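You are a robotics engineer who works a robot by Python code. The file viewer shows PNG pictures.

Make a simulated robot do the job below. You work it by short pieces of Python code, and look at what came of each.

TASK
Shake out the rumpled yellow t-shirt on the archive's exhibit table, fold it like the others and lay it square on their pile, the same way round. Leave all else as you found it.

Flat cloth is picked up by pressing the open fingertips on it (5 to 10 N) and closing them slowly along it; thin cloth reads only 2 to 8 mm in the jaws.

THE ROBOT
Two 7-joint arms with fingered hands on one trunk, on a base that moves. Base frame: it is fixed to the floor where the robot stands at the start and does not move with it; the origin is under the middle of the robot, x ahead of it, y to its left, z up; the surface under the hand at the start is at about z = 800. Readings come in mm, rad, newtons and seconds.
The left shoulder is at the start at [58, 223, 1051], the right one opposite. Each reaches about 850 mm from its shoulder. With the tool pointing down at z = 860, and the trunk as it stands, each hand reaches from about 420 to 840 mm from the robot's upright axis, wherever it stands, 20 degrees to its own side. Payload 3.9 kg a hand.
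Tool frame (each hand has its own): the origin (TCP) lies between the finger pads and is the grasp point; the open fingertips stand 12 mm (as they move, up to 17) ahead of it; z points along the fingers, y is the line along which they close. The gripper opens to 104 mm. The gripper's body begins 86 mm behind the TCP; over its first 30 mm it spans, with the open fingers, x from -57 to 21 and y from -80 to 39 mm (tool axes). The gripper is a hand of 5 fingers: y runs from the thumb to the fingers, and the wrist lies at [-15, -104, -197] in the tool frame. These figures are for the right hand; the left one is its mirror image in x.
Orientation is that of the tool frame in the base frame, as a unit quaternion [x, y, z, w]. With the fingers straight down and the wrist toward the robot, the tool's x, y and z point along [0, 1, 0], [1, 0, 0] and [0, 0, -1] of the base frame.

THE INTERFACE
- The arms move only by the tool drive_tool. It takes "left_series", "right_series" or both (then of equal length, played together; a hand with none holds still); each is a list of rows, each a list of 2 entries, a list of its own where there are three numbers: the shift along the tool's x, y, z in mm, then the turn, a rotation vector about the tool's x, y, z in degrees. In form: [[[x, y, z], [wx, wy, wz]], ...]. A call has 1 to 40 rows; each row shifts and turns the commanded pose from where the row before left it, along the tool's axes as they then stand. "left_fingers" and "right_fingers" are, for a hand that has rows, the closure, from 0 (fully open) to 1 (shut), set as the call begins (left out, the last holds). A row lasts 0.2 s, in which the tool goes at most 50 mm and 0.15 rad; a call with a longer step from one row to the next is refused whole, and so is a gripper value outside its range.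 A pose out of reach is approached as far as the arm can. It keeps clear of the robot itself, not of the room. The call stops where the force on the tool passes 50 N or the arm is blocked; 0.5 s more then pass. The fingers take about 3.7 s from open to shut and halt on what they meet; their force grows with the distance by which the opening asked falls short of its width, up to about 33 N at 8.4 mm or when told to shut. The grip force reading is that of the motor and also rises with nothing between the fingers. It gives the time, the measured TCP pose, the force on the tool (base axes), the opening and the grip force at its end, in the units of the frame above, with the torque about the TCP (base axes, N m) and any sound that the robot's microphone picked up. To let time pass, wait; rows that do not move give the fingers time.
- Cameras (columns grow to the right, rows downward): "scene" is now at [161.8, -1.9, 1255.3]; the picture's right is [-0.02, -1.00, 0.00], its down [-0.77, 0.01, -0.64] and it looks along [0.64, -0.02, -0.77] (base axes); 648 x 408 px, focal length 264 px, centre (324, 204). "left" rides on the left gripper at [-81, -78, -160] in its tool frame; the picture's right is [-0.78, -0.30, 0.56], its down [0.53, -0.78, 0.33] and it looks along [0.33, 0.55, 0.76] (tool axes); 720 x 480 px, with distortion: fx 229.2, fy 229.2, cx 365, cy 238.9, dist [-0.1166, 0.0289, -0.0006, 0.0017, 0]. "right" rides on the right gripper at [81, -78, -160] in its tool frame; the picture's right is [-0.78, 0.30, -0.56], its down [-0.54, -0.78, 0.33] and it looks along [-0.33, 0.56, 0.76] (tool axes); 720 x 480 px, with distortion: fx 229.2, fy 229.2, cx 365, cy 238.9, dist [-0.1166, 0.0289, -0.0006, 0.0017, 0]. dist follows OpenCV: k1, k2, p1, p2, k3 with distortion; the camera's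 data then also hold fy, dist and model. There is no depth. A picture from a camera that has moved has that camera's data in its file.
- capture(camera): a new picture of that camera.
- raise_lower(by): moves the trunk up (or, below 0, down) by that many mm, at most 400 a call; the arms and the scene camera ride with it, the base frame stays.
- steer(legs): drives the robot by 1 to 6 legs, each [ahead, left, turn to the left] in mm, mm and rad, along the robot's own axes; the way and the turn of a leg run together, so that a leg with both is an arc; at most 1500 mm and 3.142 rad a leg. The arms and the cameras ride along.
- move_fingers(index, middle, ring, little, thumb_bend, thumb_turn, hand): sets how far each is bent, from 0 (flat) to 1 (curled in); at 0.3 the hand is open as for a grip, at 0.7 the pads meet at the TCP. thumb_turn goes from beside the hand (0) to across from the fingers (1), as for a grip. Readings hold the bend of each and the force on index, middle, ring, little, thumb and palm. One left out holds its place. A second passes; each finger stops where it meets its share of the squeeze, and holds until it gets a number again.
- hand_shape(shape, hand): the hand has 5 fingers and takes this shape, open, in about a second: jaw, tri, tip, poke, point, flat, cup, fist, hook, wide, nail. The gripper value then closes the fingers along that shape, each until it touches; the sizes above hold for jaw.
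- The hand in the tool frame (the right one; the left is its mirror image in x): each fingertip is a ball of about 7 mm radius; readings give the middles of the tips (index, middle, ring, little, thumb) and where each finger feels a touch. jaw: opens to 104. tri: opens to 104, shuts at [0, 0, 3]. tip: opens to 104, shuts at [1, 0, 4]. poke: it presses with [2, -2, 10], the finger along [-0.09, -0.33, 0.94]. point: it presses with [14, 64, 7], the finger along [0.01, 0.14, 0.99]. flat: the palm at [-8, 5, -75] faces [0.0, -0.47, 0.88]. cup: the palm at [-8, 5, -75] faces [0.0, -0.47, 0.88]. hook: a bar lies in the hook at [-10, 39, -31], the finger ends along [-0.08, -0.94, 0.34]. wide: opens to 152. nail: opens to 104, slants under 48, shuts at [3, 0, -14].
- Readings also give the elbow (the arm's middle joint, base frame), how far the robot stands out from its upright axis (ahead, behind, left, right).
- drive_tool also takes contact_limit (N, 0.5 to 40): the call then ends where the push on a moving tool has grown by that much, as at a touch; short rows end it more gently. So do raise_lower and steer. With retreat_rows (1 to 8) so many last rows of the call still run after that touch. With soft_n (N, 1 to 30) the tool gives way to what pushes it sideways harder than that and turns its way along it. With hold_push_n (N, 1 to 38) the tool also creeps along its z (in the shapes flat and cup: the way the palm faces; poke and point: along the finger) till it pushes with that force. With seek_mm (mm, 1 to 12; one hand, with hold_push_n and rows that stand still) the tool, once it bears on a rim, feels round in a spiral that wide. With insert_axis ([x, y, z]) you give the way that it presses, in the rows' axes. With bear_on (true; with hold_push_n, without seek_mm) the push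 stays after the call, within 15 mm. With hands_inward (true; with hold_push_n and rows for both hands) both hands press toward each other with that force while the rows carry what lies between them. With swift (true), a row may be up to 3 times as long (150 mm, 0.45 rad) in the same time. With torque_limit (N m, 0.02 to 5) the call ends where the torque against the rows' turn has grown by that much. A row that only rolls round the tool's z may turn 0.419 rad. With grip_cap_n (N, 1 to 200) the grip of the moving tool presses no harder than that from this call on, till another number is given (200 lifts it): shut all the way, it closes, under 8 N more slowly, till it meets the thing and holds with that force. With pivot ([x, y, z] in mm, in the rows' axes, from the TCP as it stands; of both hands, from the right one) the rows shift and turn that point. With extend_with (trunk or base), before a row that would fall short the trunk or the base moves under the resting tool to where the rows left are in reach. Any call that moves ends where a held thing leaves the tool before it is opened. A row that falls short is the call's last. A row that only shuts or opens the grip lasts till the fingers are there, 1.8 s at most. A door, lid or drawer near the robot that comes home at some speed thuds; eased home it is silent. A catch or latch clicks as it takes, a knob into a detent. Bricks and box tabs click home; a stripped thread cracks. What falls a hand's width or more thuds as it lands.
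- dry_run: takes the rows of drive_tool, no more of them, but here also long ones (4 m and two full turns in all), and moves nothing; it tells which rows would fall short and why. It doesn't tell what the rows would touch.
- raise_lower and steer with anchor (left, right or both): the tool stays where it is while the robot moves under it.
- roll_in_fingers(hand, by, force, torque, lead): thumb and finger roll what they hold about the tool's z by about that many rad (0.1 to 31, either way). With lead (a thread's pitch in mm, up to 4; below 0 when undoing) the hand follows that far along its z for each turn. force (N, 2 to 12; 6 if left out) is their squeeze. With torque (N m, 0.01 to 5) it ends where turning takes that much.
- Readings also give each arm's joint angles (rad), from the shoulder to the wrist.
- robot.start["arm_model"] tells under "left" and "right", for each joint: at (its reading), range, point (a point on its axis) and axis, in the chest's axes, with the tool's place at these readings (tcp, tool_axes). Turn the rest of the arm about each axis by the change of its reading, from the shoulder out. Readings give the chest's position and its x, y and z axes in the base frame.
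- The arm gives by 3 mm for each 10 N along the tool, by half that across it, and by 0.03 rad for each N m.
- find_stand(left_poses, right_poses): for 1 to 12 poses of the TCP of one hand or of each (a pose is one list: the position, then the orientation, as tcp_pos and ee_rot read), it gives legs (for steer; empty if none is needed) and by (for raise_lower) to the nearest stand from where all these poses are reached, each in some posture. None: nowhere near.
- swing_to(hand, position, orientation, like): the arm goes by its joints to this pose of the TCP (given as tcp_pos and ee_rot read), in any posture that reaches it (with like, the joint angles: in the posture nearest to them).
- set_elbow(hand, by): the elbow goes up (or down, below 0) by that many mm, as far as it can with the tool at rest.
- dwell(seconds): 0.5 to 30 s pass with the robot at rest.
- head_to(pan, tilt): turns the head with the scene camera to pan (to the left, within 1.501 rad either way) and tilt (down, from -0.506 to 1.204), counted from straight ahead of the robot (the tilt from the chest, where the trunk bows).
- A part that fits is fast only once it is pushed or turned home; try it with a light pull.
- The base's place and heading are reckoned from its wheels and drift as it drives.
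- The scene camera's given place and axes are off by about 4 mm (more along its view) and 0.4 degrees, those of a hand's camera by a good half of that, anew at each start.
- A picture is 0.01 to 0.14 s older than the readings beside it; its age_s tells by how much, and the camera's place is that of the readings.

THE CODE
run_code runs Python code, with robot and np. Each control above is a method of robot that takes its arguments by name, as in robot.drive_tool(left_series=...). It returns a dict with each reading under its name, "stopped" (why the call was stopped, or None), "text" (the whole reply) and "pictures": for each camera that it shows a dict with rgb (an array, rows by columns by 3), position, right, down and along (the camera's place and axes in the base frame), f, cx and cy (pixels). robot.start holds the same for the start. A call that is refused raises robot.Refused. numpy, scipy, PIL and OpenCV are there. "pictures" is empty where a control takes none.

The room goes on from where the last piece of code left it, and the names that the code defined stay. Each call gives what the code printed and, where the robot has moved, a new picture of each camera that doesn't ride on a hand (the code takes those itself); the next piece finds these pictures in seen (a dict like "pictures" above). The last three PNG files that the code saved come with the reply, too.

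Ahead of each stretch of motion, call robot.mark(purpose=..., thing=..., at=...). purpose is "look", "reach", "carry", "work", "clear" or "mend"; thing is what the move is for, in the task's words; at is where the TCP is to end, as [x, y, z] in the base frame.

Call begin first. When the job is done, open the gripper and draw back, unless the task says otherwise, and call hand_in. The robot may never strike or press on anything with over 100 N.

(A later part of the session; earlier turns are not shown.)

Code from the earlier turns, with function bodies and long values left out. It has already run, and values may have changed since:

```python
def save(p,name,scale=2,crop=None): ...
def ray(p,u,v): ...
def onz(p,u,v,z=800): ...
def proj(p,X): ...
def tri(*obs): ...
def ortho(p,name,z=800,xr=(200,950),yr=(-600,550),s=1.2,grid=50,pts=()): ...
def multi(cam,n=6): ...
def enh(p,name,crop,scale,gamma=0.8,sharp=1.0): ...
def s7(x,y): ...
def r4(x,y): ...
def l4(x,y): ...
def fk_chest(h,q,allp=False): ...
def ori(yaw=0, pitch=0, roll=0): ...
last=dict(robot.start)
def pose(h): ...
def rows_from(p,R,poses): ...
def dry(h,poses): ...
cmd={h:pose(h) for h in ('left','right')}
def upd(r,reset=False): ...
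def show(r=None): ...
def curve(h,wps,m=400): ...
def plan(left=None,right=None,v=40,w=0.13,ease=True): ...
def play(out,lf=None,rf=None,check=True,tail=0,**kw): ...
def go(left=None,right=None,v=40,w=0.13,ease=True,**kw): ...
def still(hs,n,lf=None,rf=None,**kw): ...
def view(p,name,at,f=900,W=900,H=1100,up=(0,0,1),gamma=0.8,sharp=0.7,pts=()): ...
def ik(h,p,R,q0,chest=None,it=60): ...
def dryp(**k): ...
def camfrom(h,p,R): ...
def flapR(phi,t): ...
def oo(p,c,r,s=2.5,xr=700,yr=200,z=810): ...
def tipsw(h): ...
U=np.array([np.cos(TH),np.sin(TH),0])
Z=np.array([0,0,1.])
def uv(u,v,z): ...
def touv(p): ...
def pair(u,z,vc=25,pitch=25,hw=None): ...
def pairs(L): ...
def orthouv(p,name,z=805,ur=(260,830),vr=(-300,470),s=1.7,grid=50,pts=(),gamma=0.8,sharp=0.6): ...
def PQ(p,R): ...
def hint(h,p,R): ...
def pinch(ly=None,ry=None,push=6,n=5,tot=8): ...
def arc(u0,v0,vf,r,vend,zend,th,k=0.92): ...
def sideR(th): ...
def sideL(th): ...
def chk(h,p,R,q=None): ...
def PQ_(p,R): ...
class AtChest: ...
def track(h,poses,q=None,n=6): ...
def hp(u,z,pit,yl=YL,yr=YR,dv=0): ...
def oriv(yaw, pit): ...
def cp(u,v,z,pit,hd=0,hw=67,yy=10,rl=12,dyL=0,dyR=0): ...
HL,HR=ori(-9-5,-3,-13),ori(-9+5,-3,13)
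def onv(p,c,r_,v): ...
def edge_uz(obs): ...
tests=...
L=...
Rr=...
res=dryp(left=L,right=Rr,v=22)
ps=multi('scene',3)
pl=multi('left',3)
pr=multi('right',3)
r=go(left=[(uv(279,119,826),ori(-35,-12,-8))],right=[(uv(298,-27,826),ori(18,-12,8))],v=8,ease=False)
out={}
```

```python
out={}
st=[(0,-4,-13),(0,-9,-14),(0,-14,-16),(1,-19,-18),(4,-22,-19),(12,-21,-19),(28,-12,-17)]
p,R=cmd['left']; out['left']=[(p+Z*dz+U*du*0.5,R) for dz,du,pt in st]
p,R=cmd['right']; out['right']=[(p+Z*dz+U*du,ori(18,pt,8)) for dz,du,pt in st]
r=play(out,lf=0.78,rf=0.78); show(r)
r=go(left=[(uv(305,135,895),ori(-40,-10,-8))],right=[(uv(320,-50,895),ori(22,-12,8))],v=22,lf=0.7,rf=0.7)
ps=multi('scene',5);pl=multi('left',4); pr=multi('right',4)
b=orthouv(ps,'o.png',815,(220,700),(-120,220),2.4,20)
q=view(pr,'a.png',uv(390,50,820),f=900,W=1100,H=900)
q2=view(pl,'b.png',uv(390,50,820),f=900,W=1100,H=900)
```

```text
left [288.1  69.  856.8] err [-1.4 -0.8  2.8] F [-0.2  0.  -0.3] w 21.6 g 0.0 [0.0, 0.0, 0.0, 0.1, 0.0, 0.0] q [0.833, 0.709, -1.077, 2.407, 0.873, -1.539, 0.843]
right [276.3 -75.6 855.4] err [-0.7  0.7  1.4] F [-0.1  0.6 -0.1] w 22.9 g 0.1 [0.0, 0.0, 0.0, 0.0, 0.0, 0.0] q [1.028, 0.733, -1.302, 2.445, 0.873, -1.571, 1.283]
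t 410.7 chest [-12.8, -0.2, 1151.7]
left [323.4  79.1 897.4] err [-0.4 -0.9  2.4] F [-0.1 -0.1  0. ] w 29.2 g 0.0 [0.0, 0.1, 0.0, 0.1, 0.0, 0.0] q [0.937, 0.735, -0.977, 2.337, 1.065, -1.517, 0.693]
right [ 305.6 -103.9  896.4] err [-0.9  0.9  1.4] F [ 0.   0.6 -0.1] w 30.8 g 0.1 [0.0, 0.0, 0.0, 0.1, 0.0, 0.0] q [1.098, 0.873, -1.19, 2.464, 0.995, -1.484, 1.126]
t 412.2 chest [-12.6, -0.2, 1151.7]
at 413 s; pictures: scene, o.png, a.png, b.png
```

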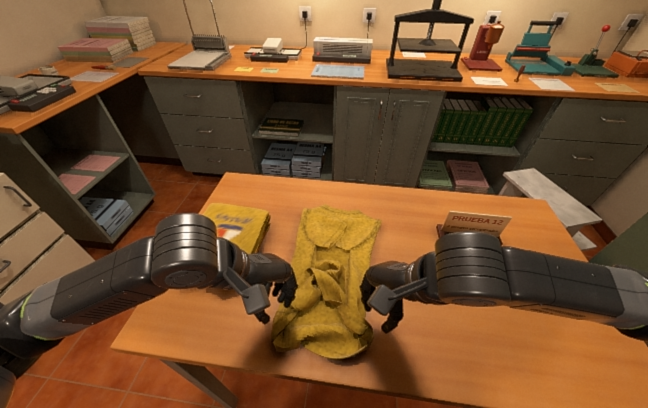

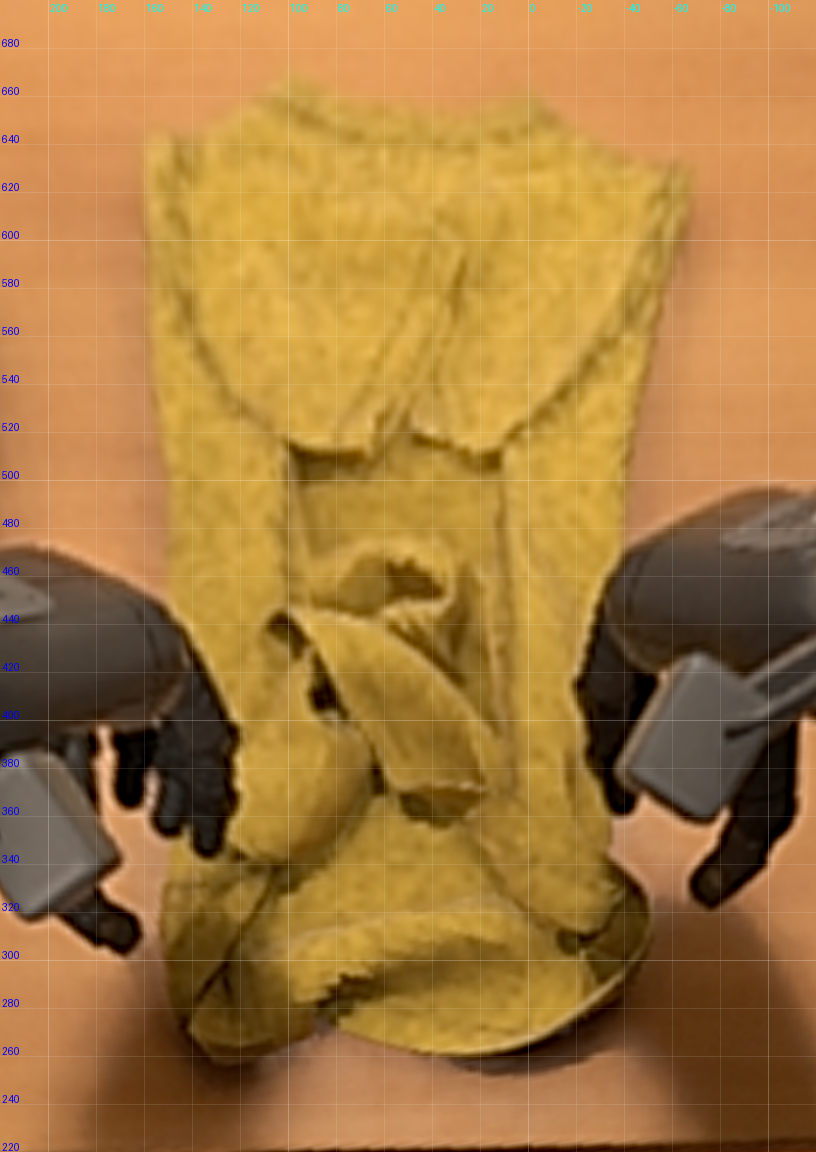

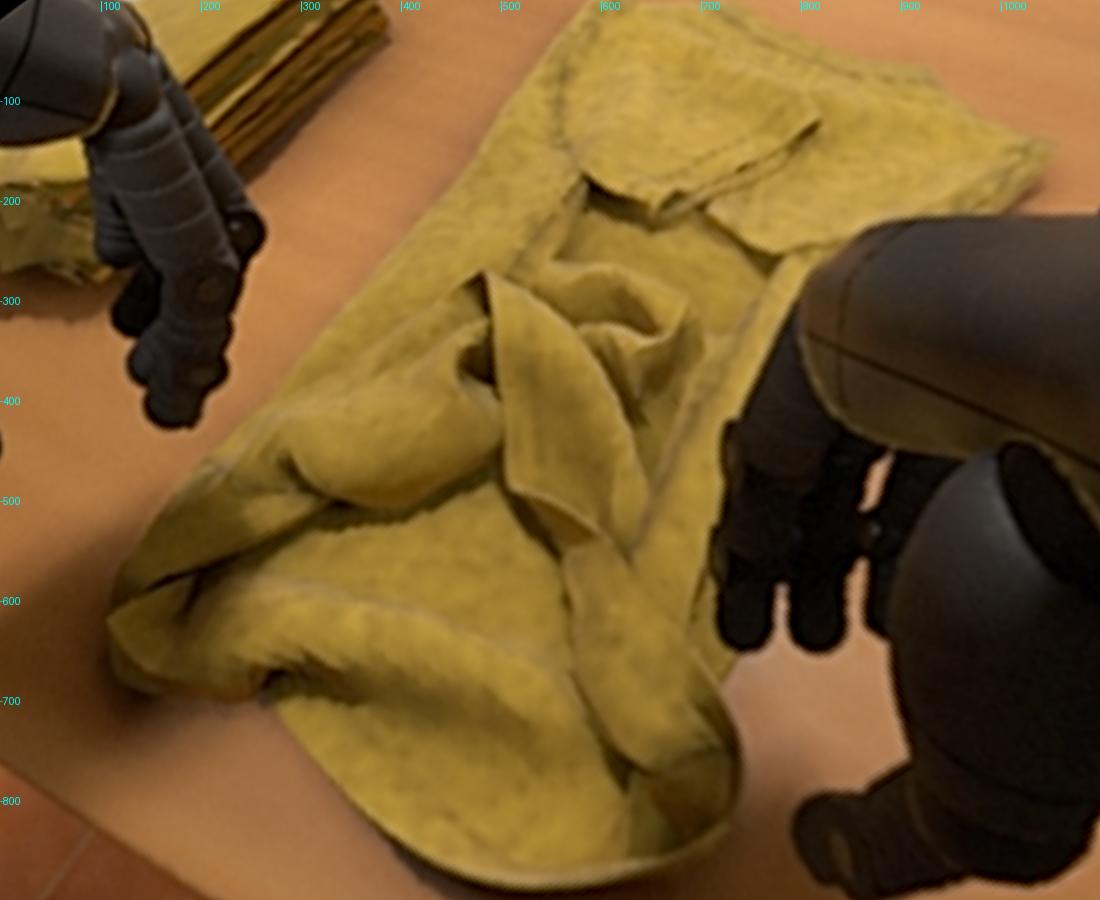

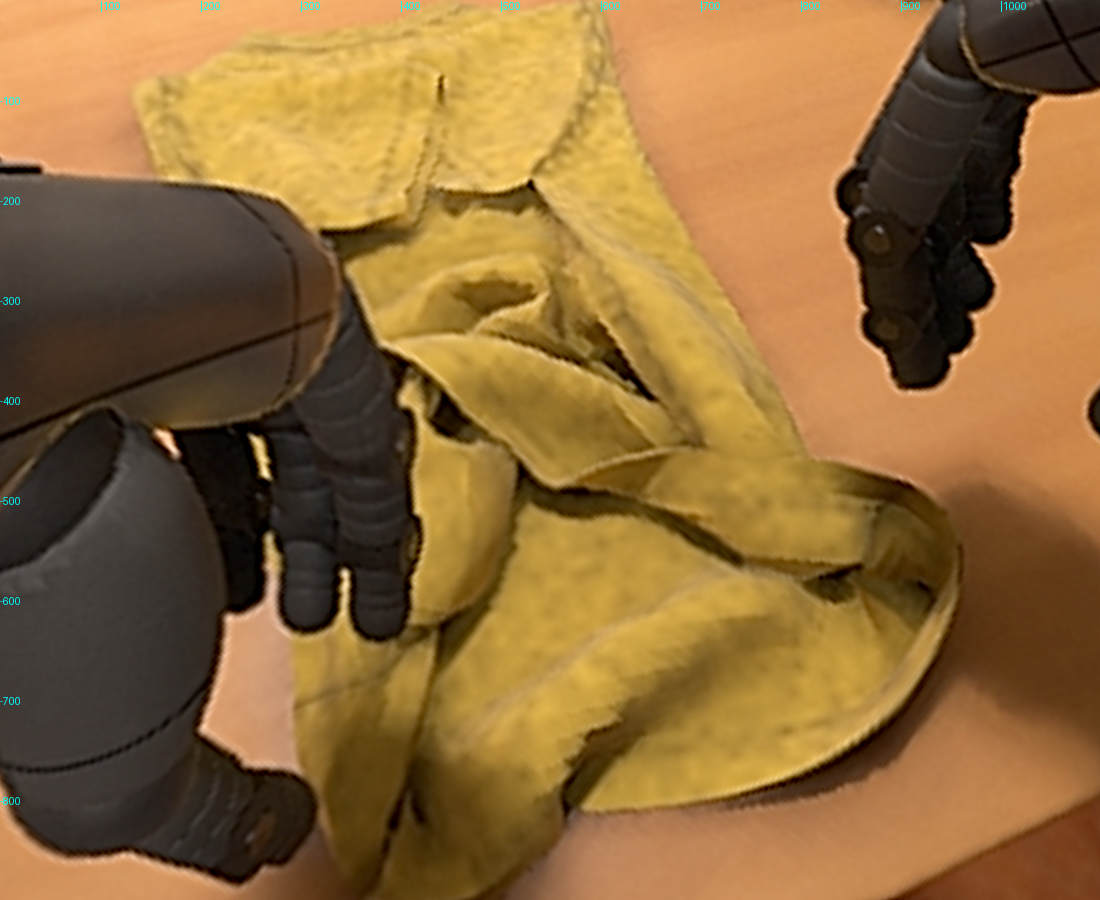

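```python
robot.mark(purpose="mend",thing="shoulders of the yellow t-shirt, to shake it straight",at=list(uv(650,143,815)))
SL,SR=ori(-12-8,-2,-8),ori(-12+8,-2,8)
L=[(uv(470,140,915),ori(-30,-4,-8)),(uv(620,143,895),SL),(uv(650,143,862),SL)]
Rr=[(uv(470,-50,915),ori(10,-4,8)),(uv(610,-50,895),SR),(uv(640,-50,862),SR)]
r=go(left=L,right=Rr,v=42,lf=0.635,rf=0.635)
pl=multi('left',4); pr=multi('right',4)
tl=[touv(t) for t in tipsw('left')]; tr=[touv(t) for t in tipsw('right')]
print(np.round(tl),np.round(tr))
bl=orthouv(pl,'a.png',808,(500,720),(-110,200),3.3,20,pts=tl+tr)
br=orthouv(pr,'b.png',808,(500,720),(-110,200),3.3,20,pts=tl+tr)
```

```text
left [663.5  27.9 864. ] err [-1.5 -0.1  2. ] F [-0.1 -0.1  0.1] w 36.4 g 0.0 [0.1, 0.0, 0.1, 0.1, 0.1, 0.1] q [1.215, 0.173, -0.979, 0.962, 0.89, -1.093, 0.321]
right [ 620.4 -160.9  863.3] err [-1.2 -0.5  1.3] F [0.  0.5 0.1] w 36.8 g 0.0 [0.0, 0.0, 0.0, 0.1, 0.1, 0.0] q [1.189, 0.586, -1.154, 1.442, 0.801, -1.182, 0.934]
t 416.3 chest [-10.6, -0.8, 1152.4]
[[673. 132. 860.]
 [676. 148. 858.]
 [679. 166. 860.]
 [684. 181. 869.]
 [622. 147. 862.]] [[664. -42. 860.]
 [665. -58. 857.]
 [669. -76. 857.]
 [671. -91. 868.]
 [611. -53. 862.]]
at 416 s; pictures: scene, a.png, b.png
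```

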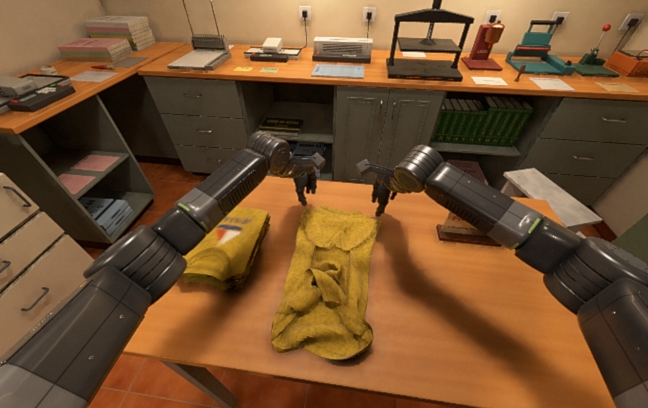

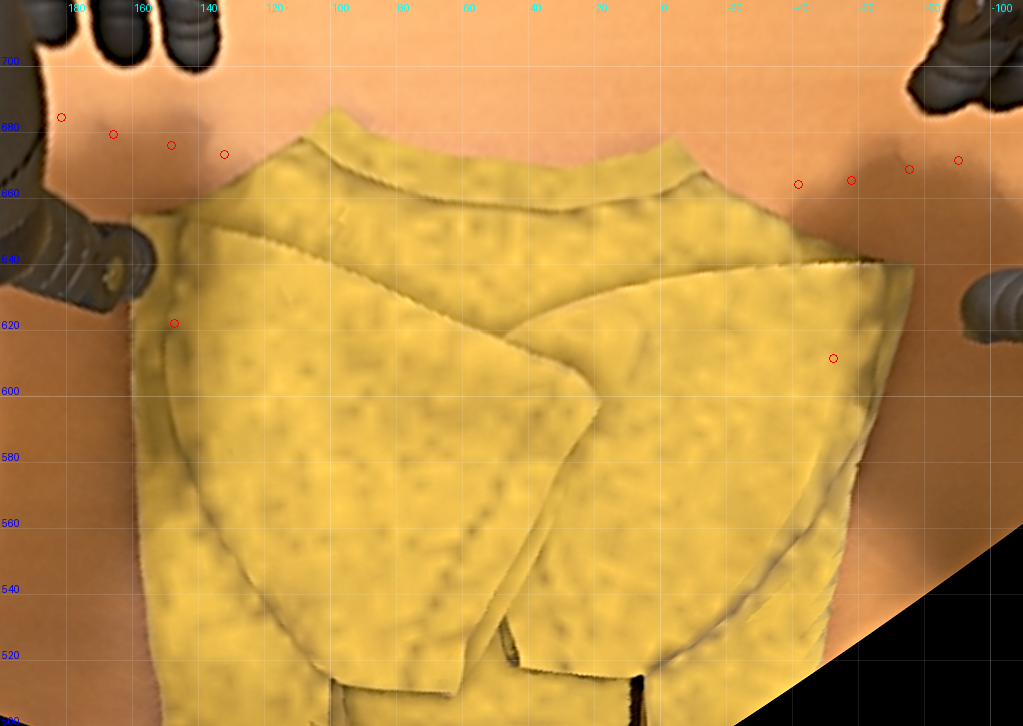

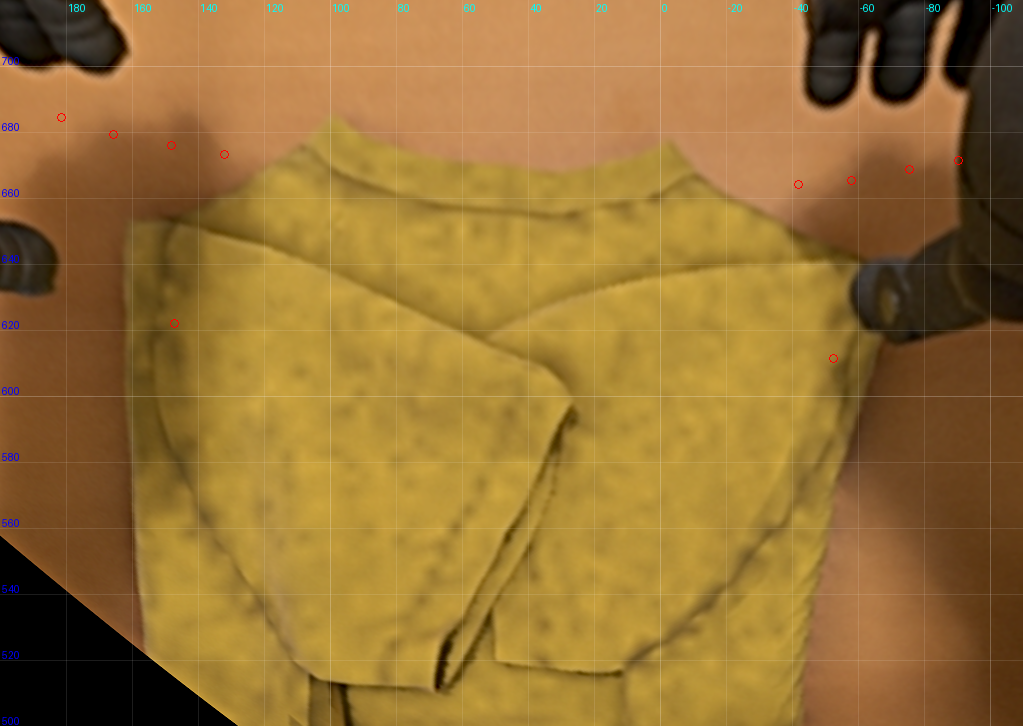

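```python
r=go(left=[(uv(650,140,826),SL)],right=[(uv(639,-48,826),SR)],v=12)
r=go(left=[(uv(650,140,807),SL)],right=[(uv(639,-48,807),SR)],v=3,ease=False,contact_limit=4)
r=still(['left','right'],3,hold_push_n=7)
tl=[touv(t) for t in tipsw('left')]; tr=[touv(t) for t in tipsw('right')]
print(np.round(tl),np.round(tr))
rows=[[[0,-12/7,0.8/7],[0,0,0]]]*7+[[[0,0,0],[0,0,0]]]*4
r=robot.drive_tool(left_series=rows,right_series=rows,left_fingers=1.0,right_fingers=1.0,hold_push_n=7); upd(r,True); show(r)
G={h:touv(pose(h)[0]) for h in cmd}; print(G)
r=go(left=[(uv(G['left'][0]-2,G['left'][1],845),SL),(uv(618,G['left'][1],895),SL)],right=[(uv(G['right'][0]-1,G['right'][1],845),SR),(uv(612,G['right'][1],895),SR)],v=18)
ps=multi('scene',3);pl=multi('left',3); pr=multi('right',3)
q=view(pr,'a.png',uv(610,60,860),f=600,W=1000,H=700,up=(1,0,0.3))
q2=view(pl,'b.png',uv(610,30,860),f=600,W=1000,H=700,up=(1,0,0.3))
```

```text
left [663.5  24.4 828. ] err [-0.9 -0.6  2. ] F [ 0.1 -0.4 -0.2] w 36.4 g 0.1 [0.0, 0.1, 0.0, 0.0, 0.1, 0.0] q [1.173, 0.148, -0.988, 0.904, 0.873, -1.021, 0.297]
right [ 620.  -158.9  826.9] err [-1.  -0.7  0.9] F [-0.1  0.5  0.1] w 36.8 g 0.1 [0.1, 0.0, 0.1, 0.0, 0.0, 0.1] q [1.15, 0.572, -1.194, 1.401, 0.768, -1.107, 0.955]
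t 417.5 chest [-10.4, -0.8, 1151.9]
STOPPED stopped in row 7 (right hand): the force on the tool changed by as much as was asked; the commanded pose now lies on the row's line, as far along as the tool got
left [663.4  24.8 813.9] err [0. 0. 0.] F [-0.3 -0.4  1.5] w 36.8 g 0.1 [0.1, 0.6, 0.0, 0.0, 0.1, 0.0] q [1.155, 0.138, -0.988, 0.874, 0.867, -0.991, 0.281]
right [ 620.8 -158.8  814.4] err [0. 0. 0.] F [-0.4  0.6  1.7] w 37.0 g 0.0 [0.0, 0.5, 0.0, 0.0, 0.1, 0.0] q [1.131, 0.564, -1.196, 1.379, 0.752, -1.082, 0.949]
t 419.5 chest [-10.8, -0.8, 1151.9]
left [663.3  24.6 813.4] err [0. 0. 0.] F [0.8 0.9 5.9] w 37.6 g 0.0 [0.0, 3.8, 0.1, 0.0, 0.1, 0.0] q [1.154, 0.134, -0.988, 0.871, 0.864, -0.986, 0.281]
right [ 620.5 -159.1  813.9] err [0. 0. 0.] F [ 0.1 -0.2  6.2] w 37.9 g 0.1 [0.0, 4.0, 0.0, 0.1, 0.0, 0.0] q [1.127, 0.562, -1.194, 1.377, 0.749, -1.077, 0.951]
t 420.7 chest [-12.1, -0.6, 1152.0]
[[674. 129. 809.]
 [676. 145. 807.]
 [680. 162. 809.]
 [685. 178. 819.]
 [622. 144. 811.]] [[664. -40. 810.]
 [665. -55. 807.]
 [669. -74. 808.]
 [671. -89. 819.]
 [611. -51. 812.]]
left [652.1  28.5 813.1] err [0. 0. 0.] F [-0.9  0.6  6.9] w 0.0 g 32.7 [0.0, 1.1, 0.1, 0.0, 0.0, 0.0] q [1.127, 0.175, -0.988, 0.958, 0.848, -1.012, 0.321]
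right [ 608.  -157.   813.5] err [0. 0. 0.] F [-0.1 -0.2  5.3] w 0.0 g 32.6 [0.0, 0.0, 0.1, 0.1, 0.1, 0.0] q [1.11, 0.585, -1.192, 1.436, 0.735, -1.096, 0.981]
t 423.4 chest [-12.3, -0.7, 1151.9]
{'left': array([637.2, 141.3, 813.1]), 'right': array([626. , -49. , 813.5])}
left [633.1  31.9 891.1] err [-0.   0.1 -3.9] F [-0.1 -0.5 -0.2] w 0.0 g 14.7 [0.0, 0.0, 0.0, 0.0, 0.0, 0.0] q [1.185, 0.253, -0.948, 1.197, 0.855, -1.215, 0.428]
right [ 594.2 -155.   891.7] err [ 0.  -0.4 -3.3] F [-0.1  0.6 -0.3] w 0.0 g 33.1 [0.0, 0.1, 0.0, 0.0, 0.1, 0.1] q [1.201, 0.634, -1.129, 1.593, 0.805, -1.279, 0.997]
t 425.3 chest [-10.6, -0.7, 1151.9]
at 425 s; pictures: scene, a.png, b.png
```

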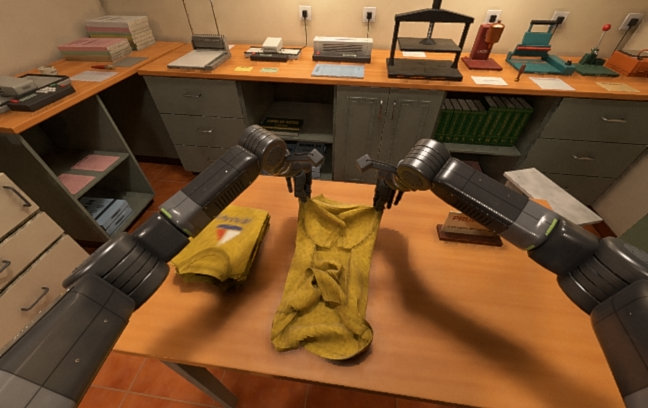

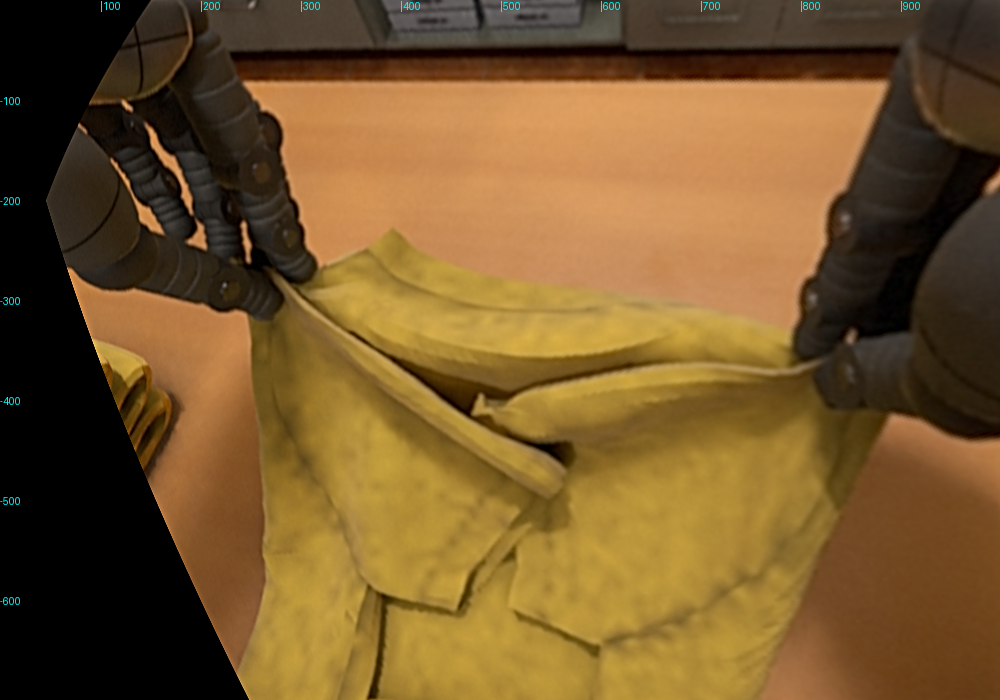

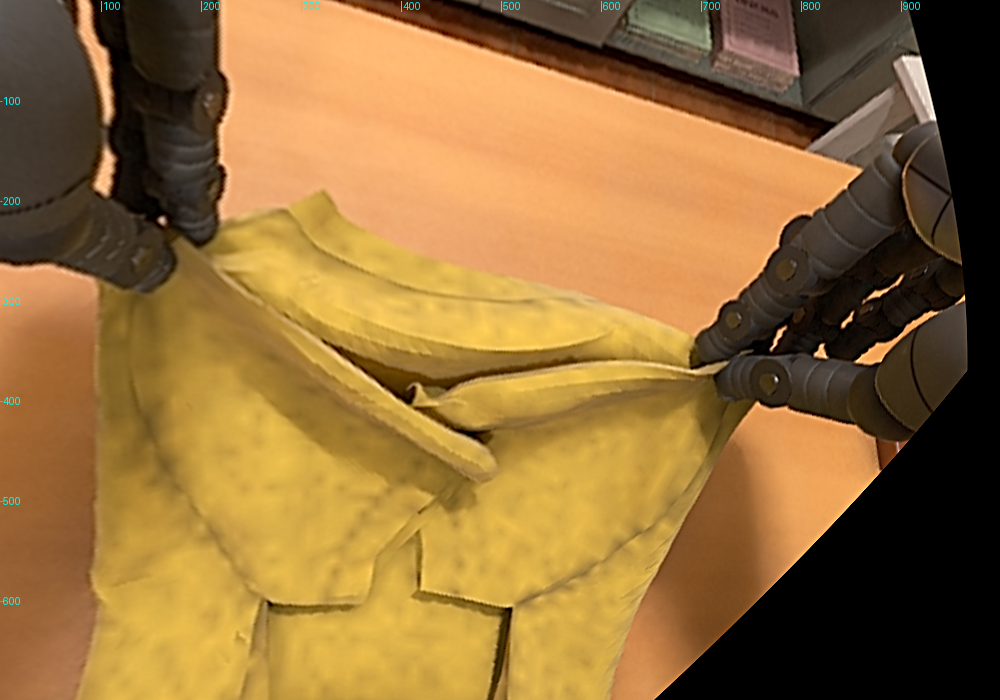

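```python
def sp(u,z,pit,hw=97,v=46,yy=10,rl=8,hd=0): return cp(u,v,z,pit,hd,hw,yy,rl)
W=[sp(575,975,5,hd=-2),sp(520,1080,14),sp(490,1175,22)]
res=dryp(left=[w[0] for w in W],right=[w[1] for w in W],v=30); print(res)
if res[1][0].startswith('every'):
    r=go(left=[w[0] for w in W],right=[w[1] for w in W],v=30)
    r=robot.raise_lower(by=85); upd(r,True); show(r)
    print([touv(pose(h)[0]) for h in cmd])
    ps=multi('scene',3);pl=multi('left',3); pr=multi('right',3)
    q3=view(ps,'c.png',uv(490,46,1040),f=1000,W=900,H=1100)
    q=view(pr,'a.png',uv(490,46,1100),f=500,W=900,H=900)
```

```text
(11, ['every row is in reach', ('left', [1.44, 0.47, -0.74, 1.98, 0.87, -1.63, 0.79], np.float64(0.0)), ('right', [1.63, 0.71, -0.92, 2.17, 0.93, -1.76, 1.14], np.float64(0.0))])
left [ 508.5   55.7 1171.9] err [ 1.1 -0.  -3.1] F [-0.2 -0.4 -0.2] w 0.0 g 15.6 [0.0, 0.0, 0.0, 0.0, 0.0, 0.0] q [1.449, 0.478, -0.754, 1.981, 0.874, -1.621, 0.799]
right [ 472.7 -135.8 1170.9] err [-1.  -0.5 -4.1] F [-0.1  0.6 -0.4] w 0.0 g 33.1 [0.0, 0.0, 0.0, 0.0, 0.0, 0.0] q [1.621, 0.723, -0.929, 2.185, 0.922, -1.758, 1.154]
t 428.6 chest [-11.6, -0.4, 1152.1]
left [ 509.    55.8 1255.8] err [0. 0. 0.] F [-0.3 -0.5  0. ] w 0.0 g 15.2 [0.1, 0.1, 0.0, 0.0, 0.1, 0.0] q [1.309, 0.384, -0.639, 1.936, 0.78, -1.677, 0.682]
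right [ 473.2 -135.8 1255.1] err [0. 0. 0.] F [-0.1  0.5 -0.4] w 0.0 g 32.5 [0.0, 0.0, 0.0, 0.0, 0.0, 0.0] q [1.365, 0.572, -0.691, 2.145, 0.752, -1.888, 0.969]
t 430.5 chest [-25.7, -0.3, 1238.0]
[array([ 491.6,  143.3, 1255.8]), array([ 489.6,  -51.6, 1255.1])]
at 432 s; pictures: scene, c.png, a.png
```

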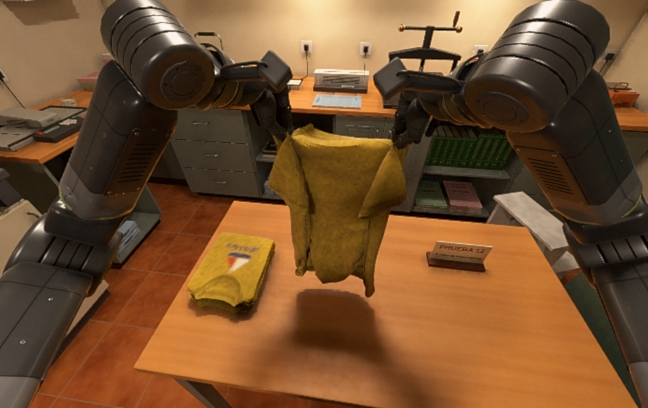

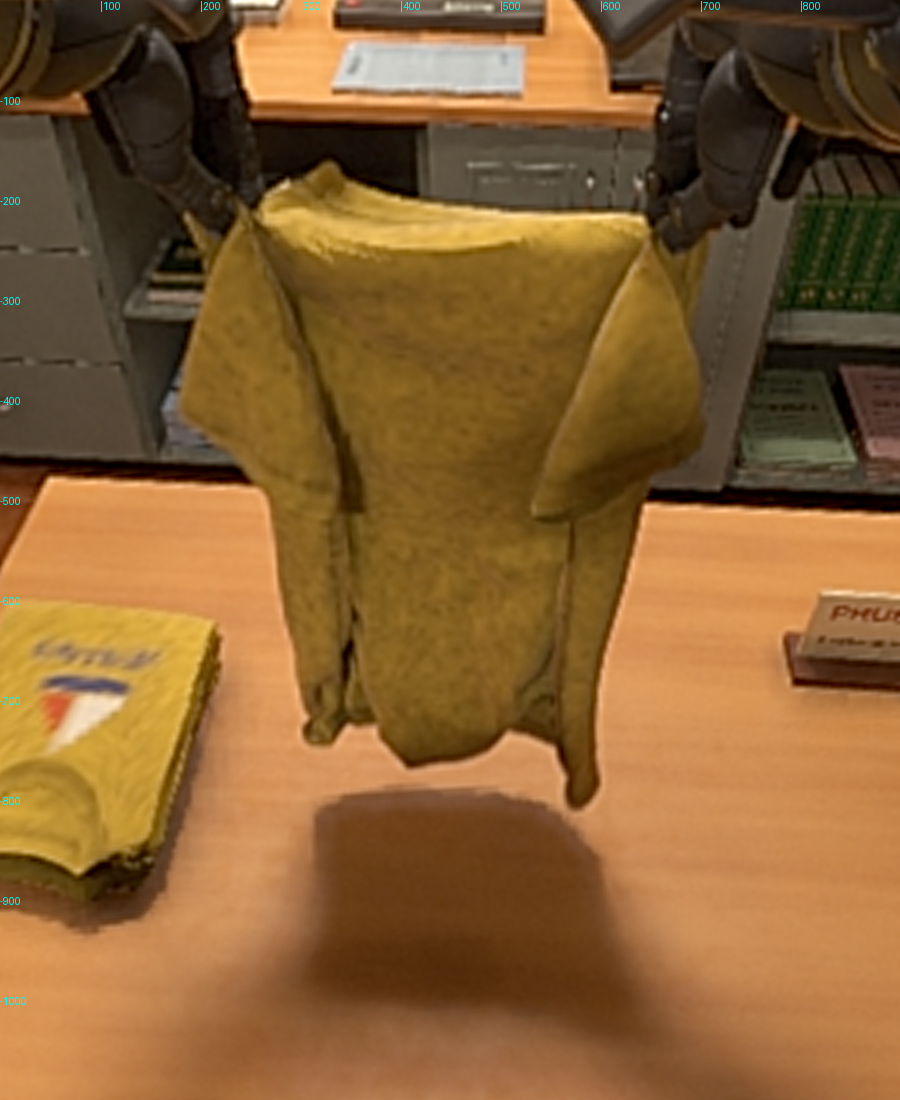

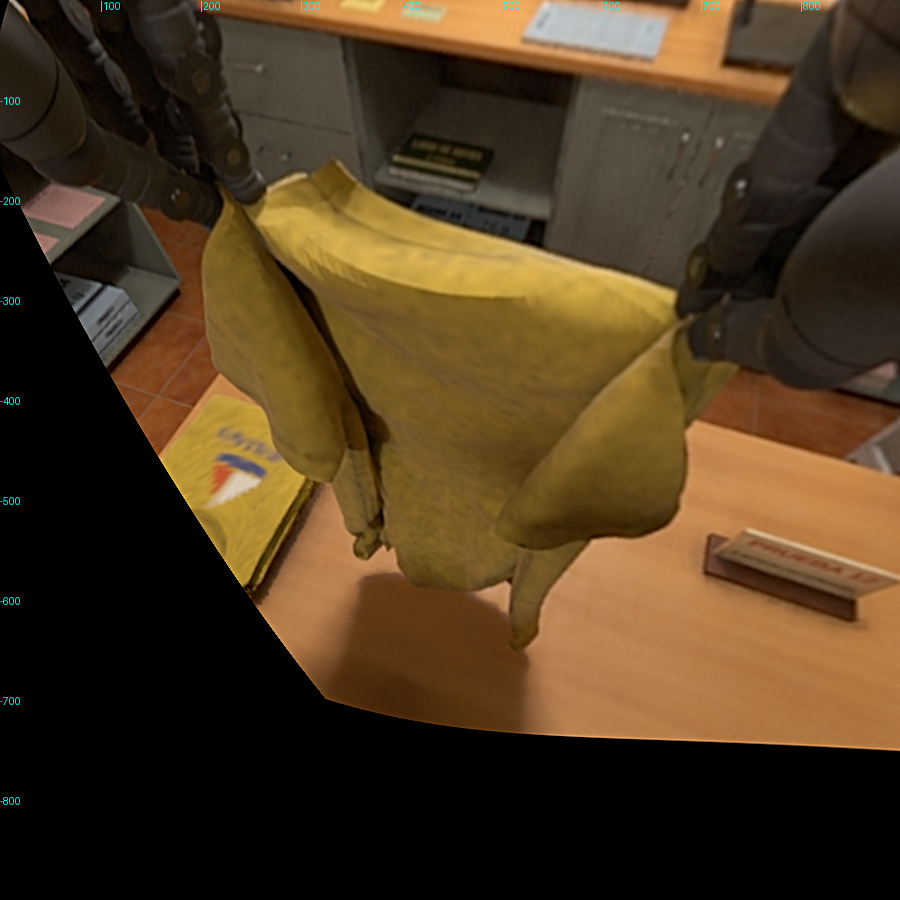

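```python
W=[sp(490,1262,22,hw=118,v=32,yy=16,rl=2),sp(490,1266,22,hw=134,v=22,yy=22,rl=-2)]
res=dryp(left=[w[0] for w in W],right=[w[1] for w in W],v=14); print(res)
if res[1][0].startswith('every'):
    r=go(left=[w[0] for w in W],right=[w[1] for w in W],v=14)
    ps=multi('scene',3);pl=multi('left',3); pr=multi('right',3)
    q3=view(ps,'c.png',uv(490,22,1040),f=1000,W=900,H=1100)
    q=view(pr,'a.png',uv(490,22,1100),f=450,W=900,H=900)
    q2=view(pl,'b.png',uv(490,22,1100),f=450,W=900,H=900)
```

```text
(5, ['every row is in reach', ('left', [1.38, 0.42, -0.69, 1.91, 0.83, -1.66, 0.45], np.float64(0.0)), ('right', [1.39, 0.73, -0.65, 2.15, 0.89, -1.83, 0.66], np.float64(0.0))])
left [ 508.4   64.6 1266.9] err [-1.2 -3.9  0.9] F [-1.9 -8.3 -0.4] w 0.0 g 32.7 [0.0, 0.1, 0.1, 0.1, 0.0, 0.1] q [1.381, 0.412, -0.686, 1.916, 0.838, -1.663, 0.456]
right [ 462.4 -192.8 1267.1] err [-0.7  2.6  1.1] F [ 1.2  9.2 -0.4] w 0.0 g 33.1 [0.0, 0.0, 0.0, 0.0, 0.0, 0.0] q [1.475, 0.796, -0.756, 2.157, 0.956, -1.759, 0.716]
t 433.2 chest [-26.2, -0.7, 1238.1]
at 437 s; pictures: scene, c.png, a.png, b.png
```

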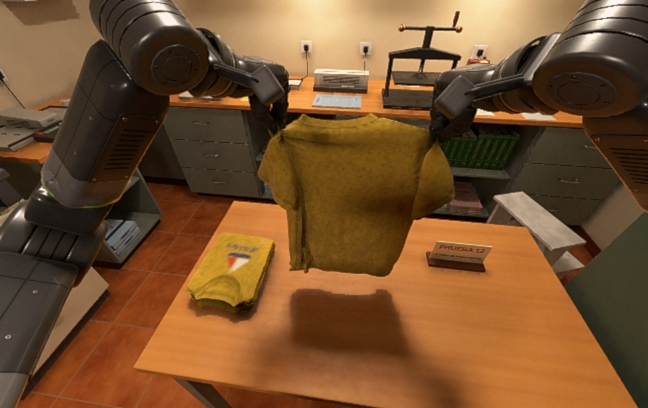

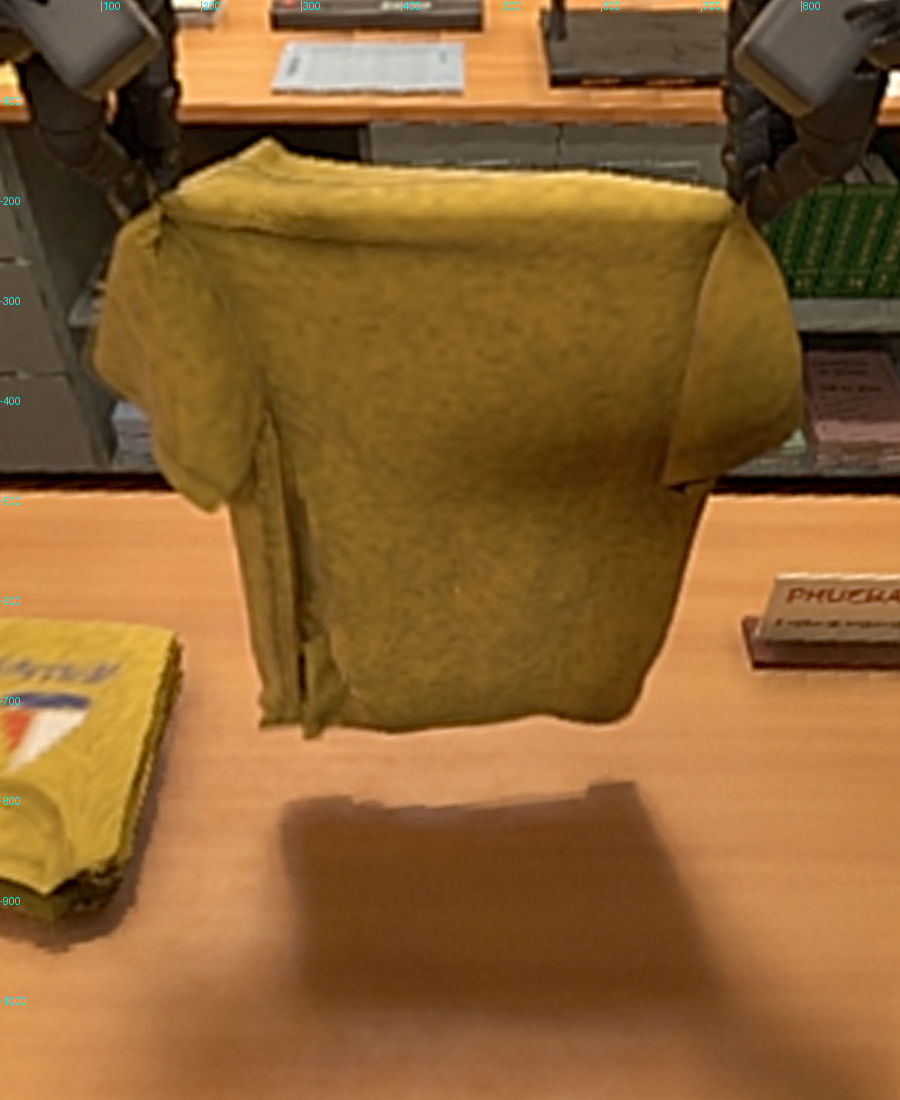

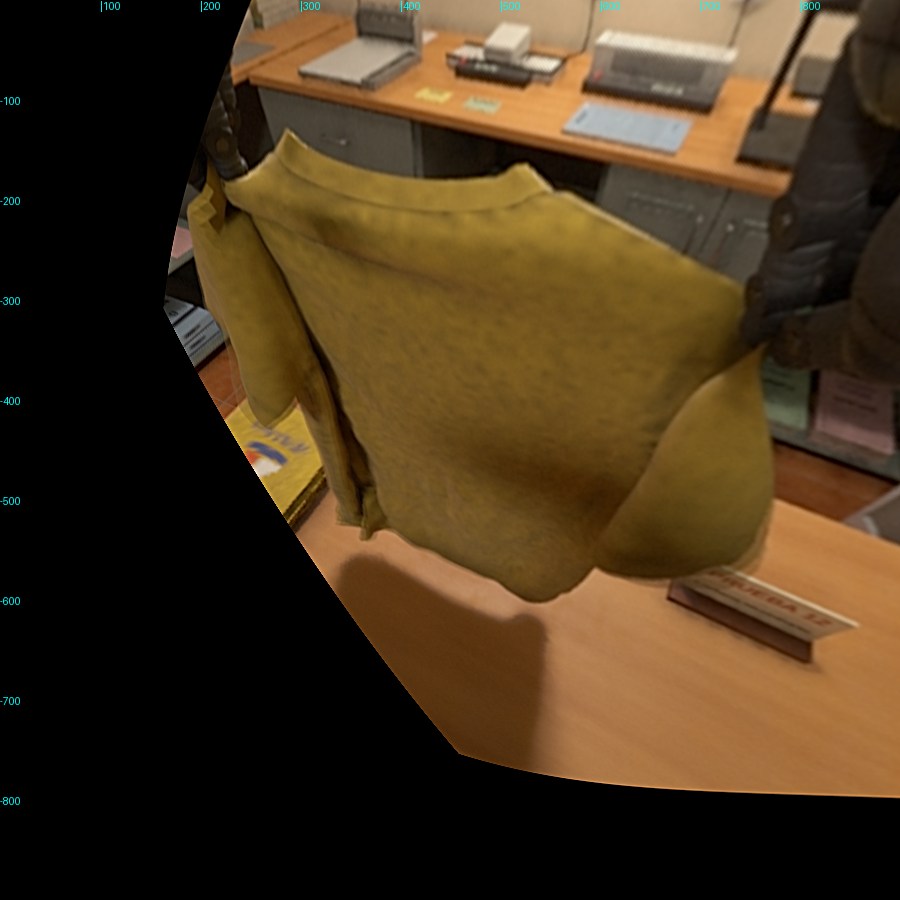

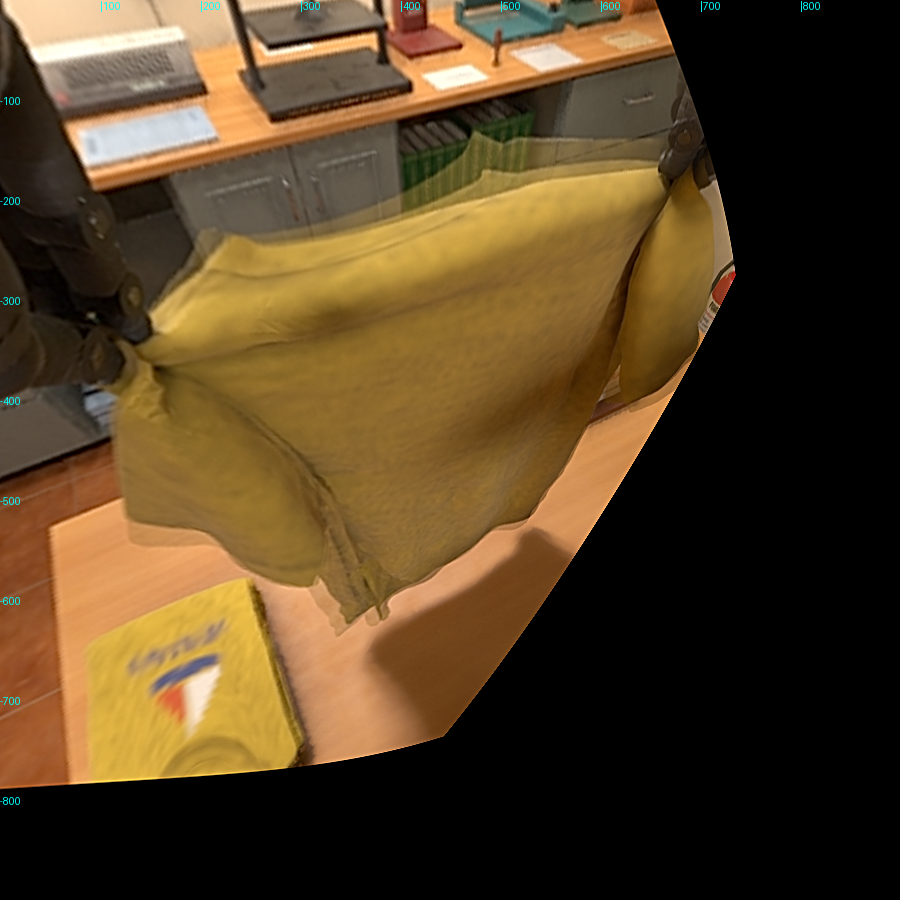

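```python
robot.mark(purpose="work",thing="shake the yellow t-shirt straight",at=list(uv(490,153,1266)))
pts_=[(490,1266),(545,1330),(545,1330),(470,1262),(470,1262),(545,1330),(545,1330),(490,1262),(490,1262),(490,1262)]
W=[sp(u,z,22,hw=131,v=22,yy=22,rl=-2) for u,z in pts_]
out={'left':[w[0] for w in W],'right':[w[1] for w in W]}
r=play(out,swift=True); show(r)
r=robot.dwell(seconds=1.5); upd(r)
ps=multi('scene',2);pl=multi('left',1); pr=multi('right',1)
q3=view(ps,'c.png',uv(490,22,1040),f=1000,W=900,H=1100)
q=view(pr,'a.png',uv(490,22,1100),f=450,W=900,H=900)
q2=view(pl,'b.png',uv(490,22,1100),f=450,W=900,H=900)
```

```text
left [ 508.2   64.6 1263.3] err [-0.9 -1.   1.3] F [-0.2 -2.2 -0.2] w 0.0 g 30.6 [0.1, 0.0, 0.0, 0.1, 0.0, 0.0] q [1.368, 0.407, -0.682, 1.925, 0.82, -1.672, 0.456]
right [ 463.1 -192.4 1263.2] err [-0.5  0.   1.2] F [ 0.2  2.4 -0.2] w 0.0 g 33.4 [0.1, 0.0, 0.0, 0.0, 0.1, 0.1] q [1.463, 0.789, -0.754, 2.162, 0.942, -1.768, 0.717]
t 439.7 chest [-26.1, -0.7, 1238.2]
at 443 s; pictures: scene, c.png, a.png, b.png
```

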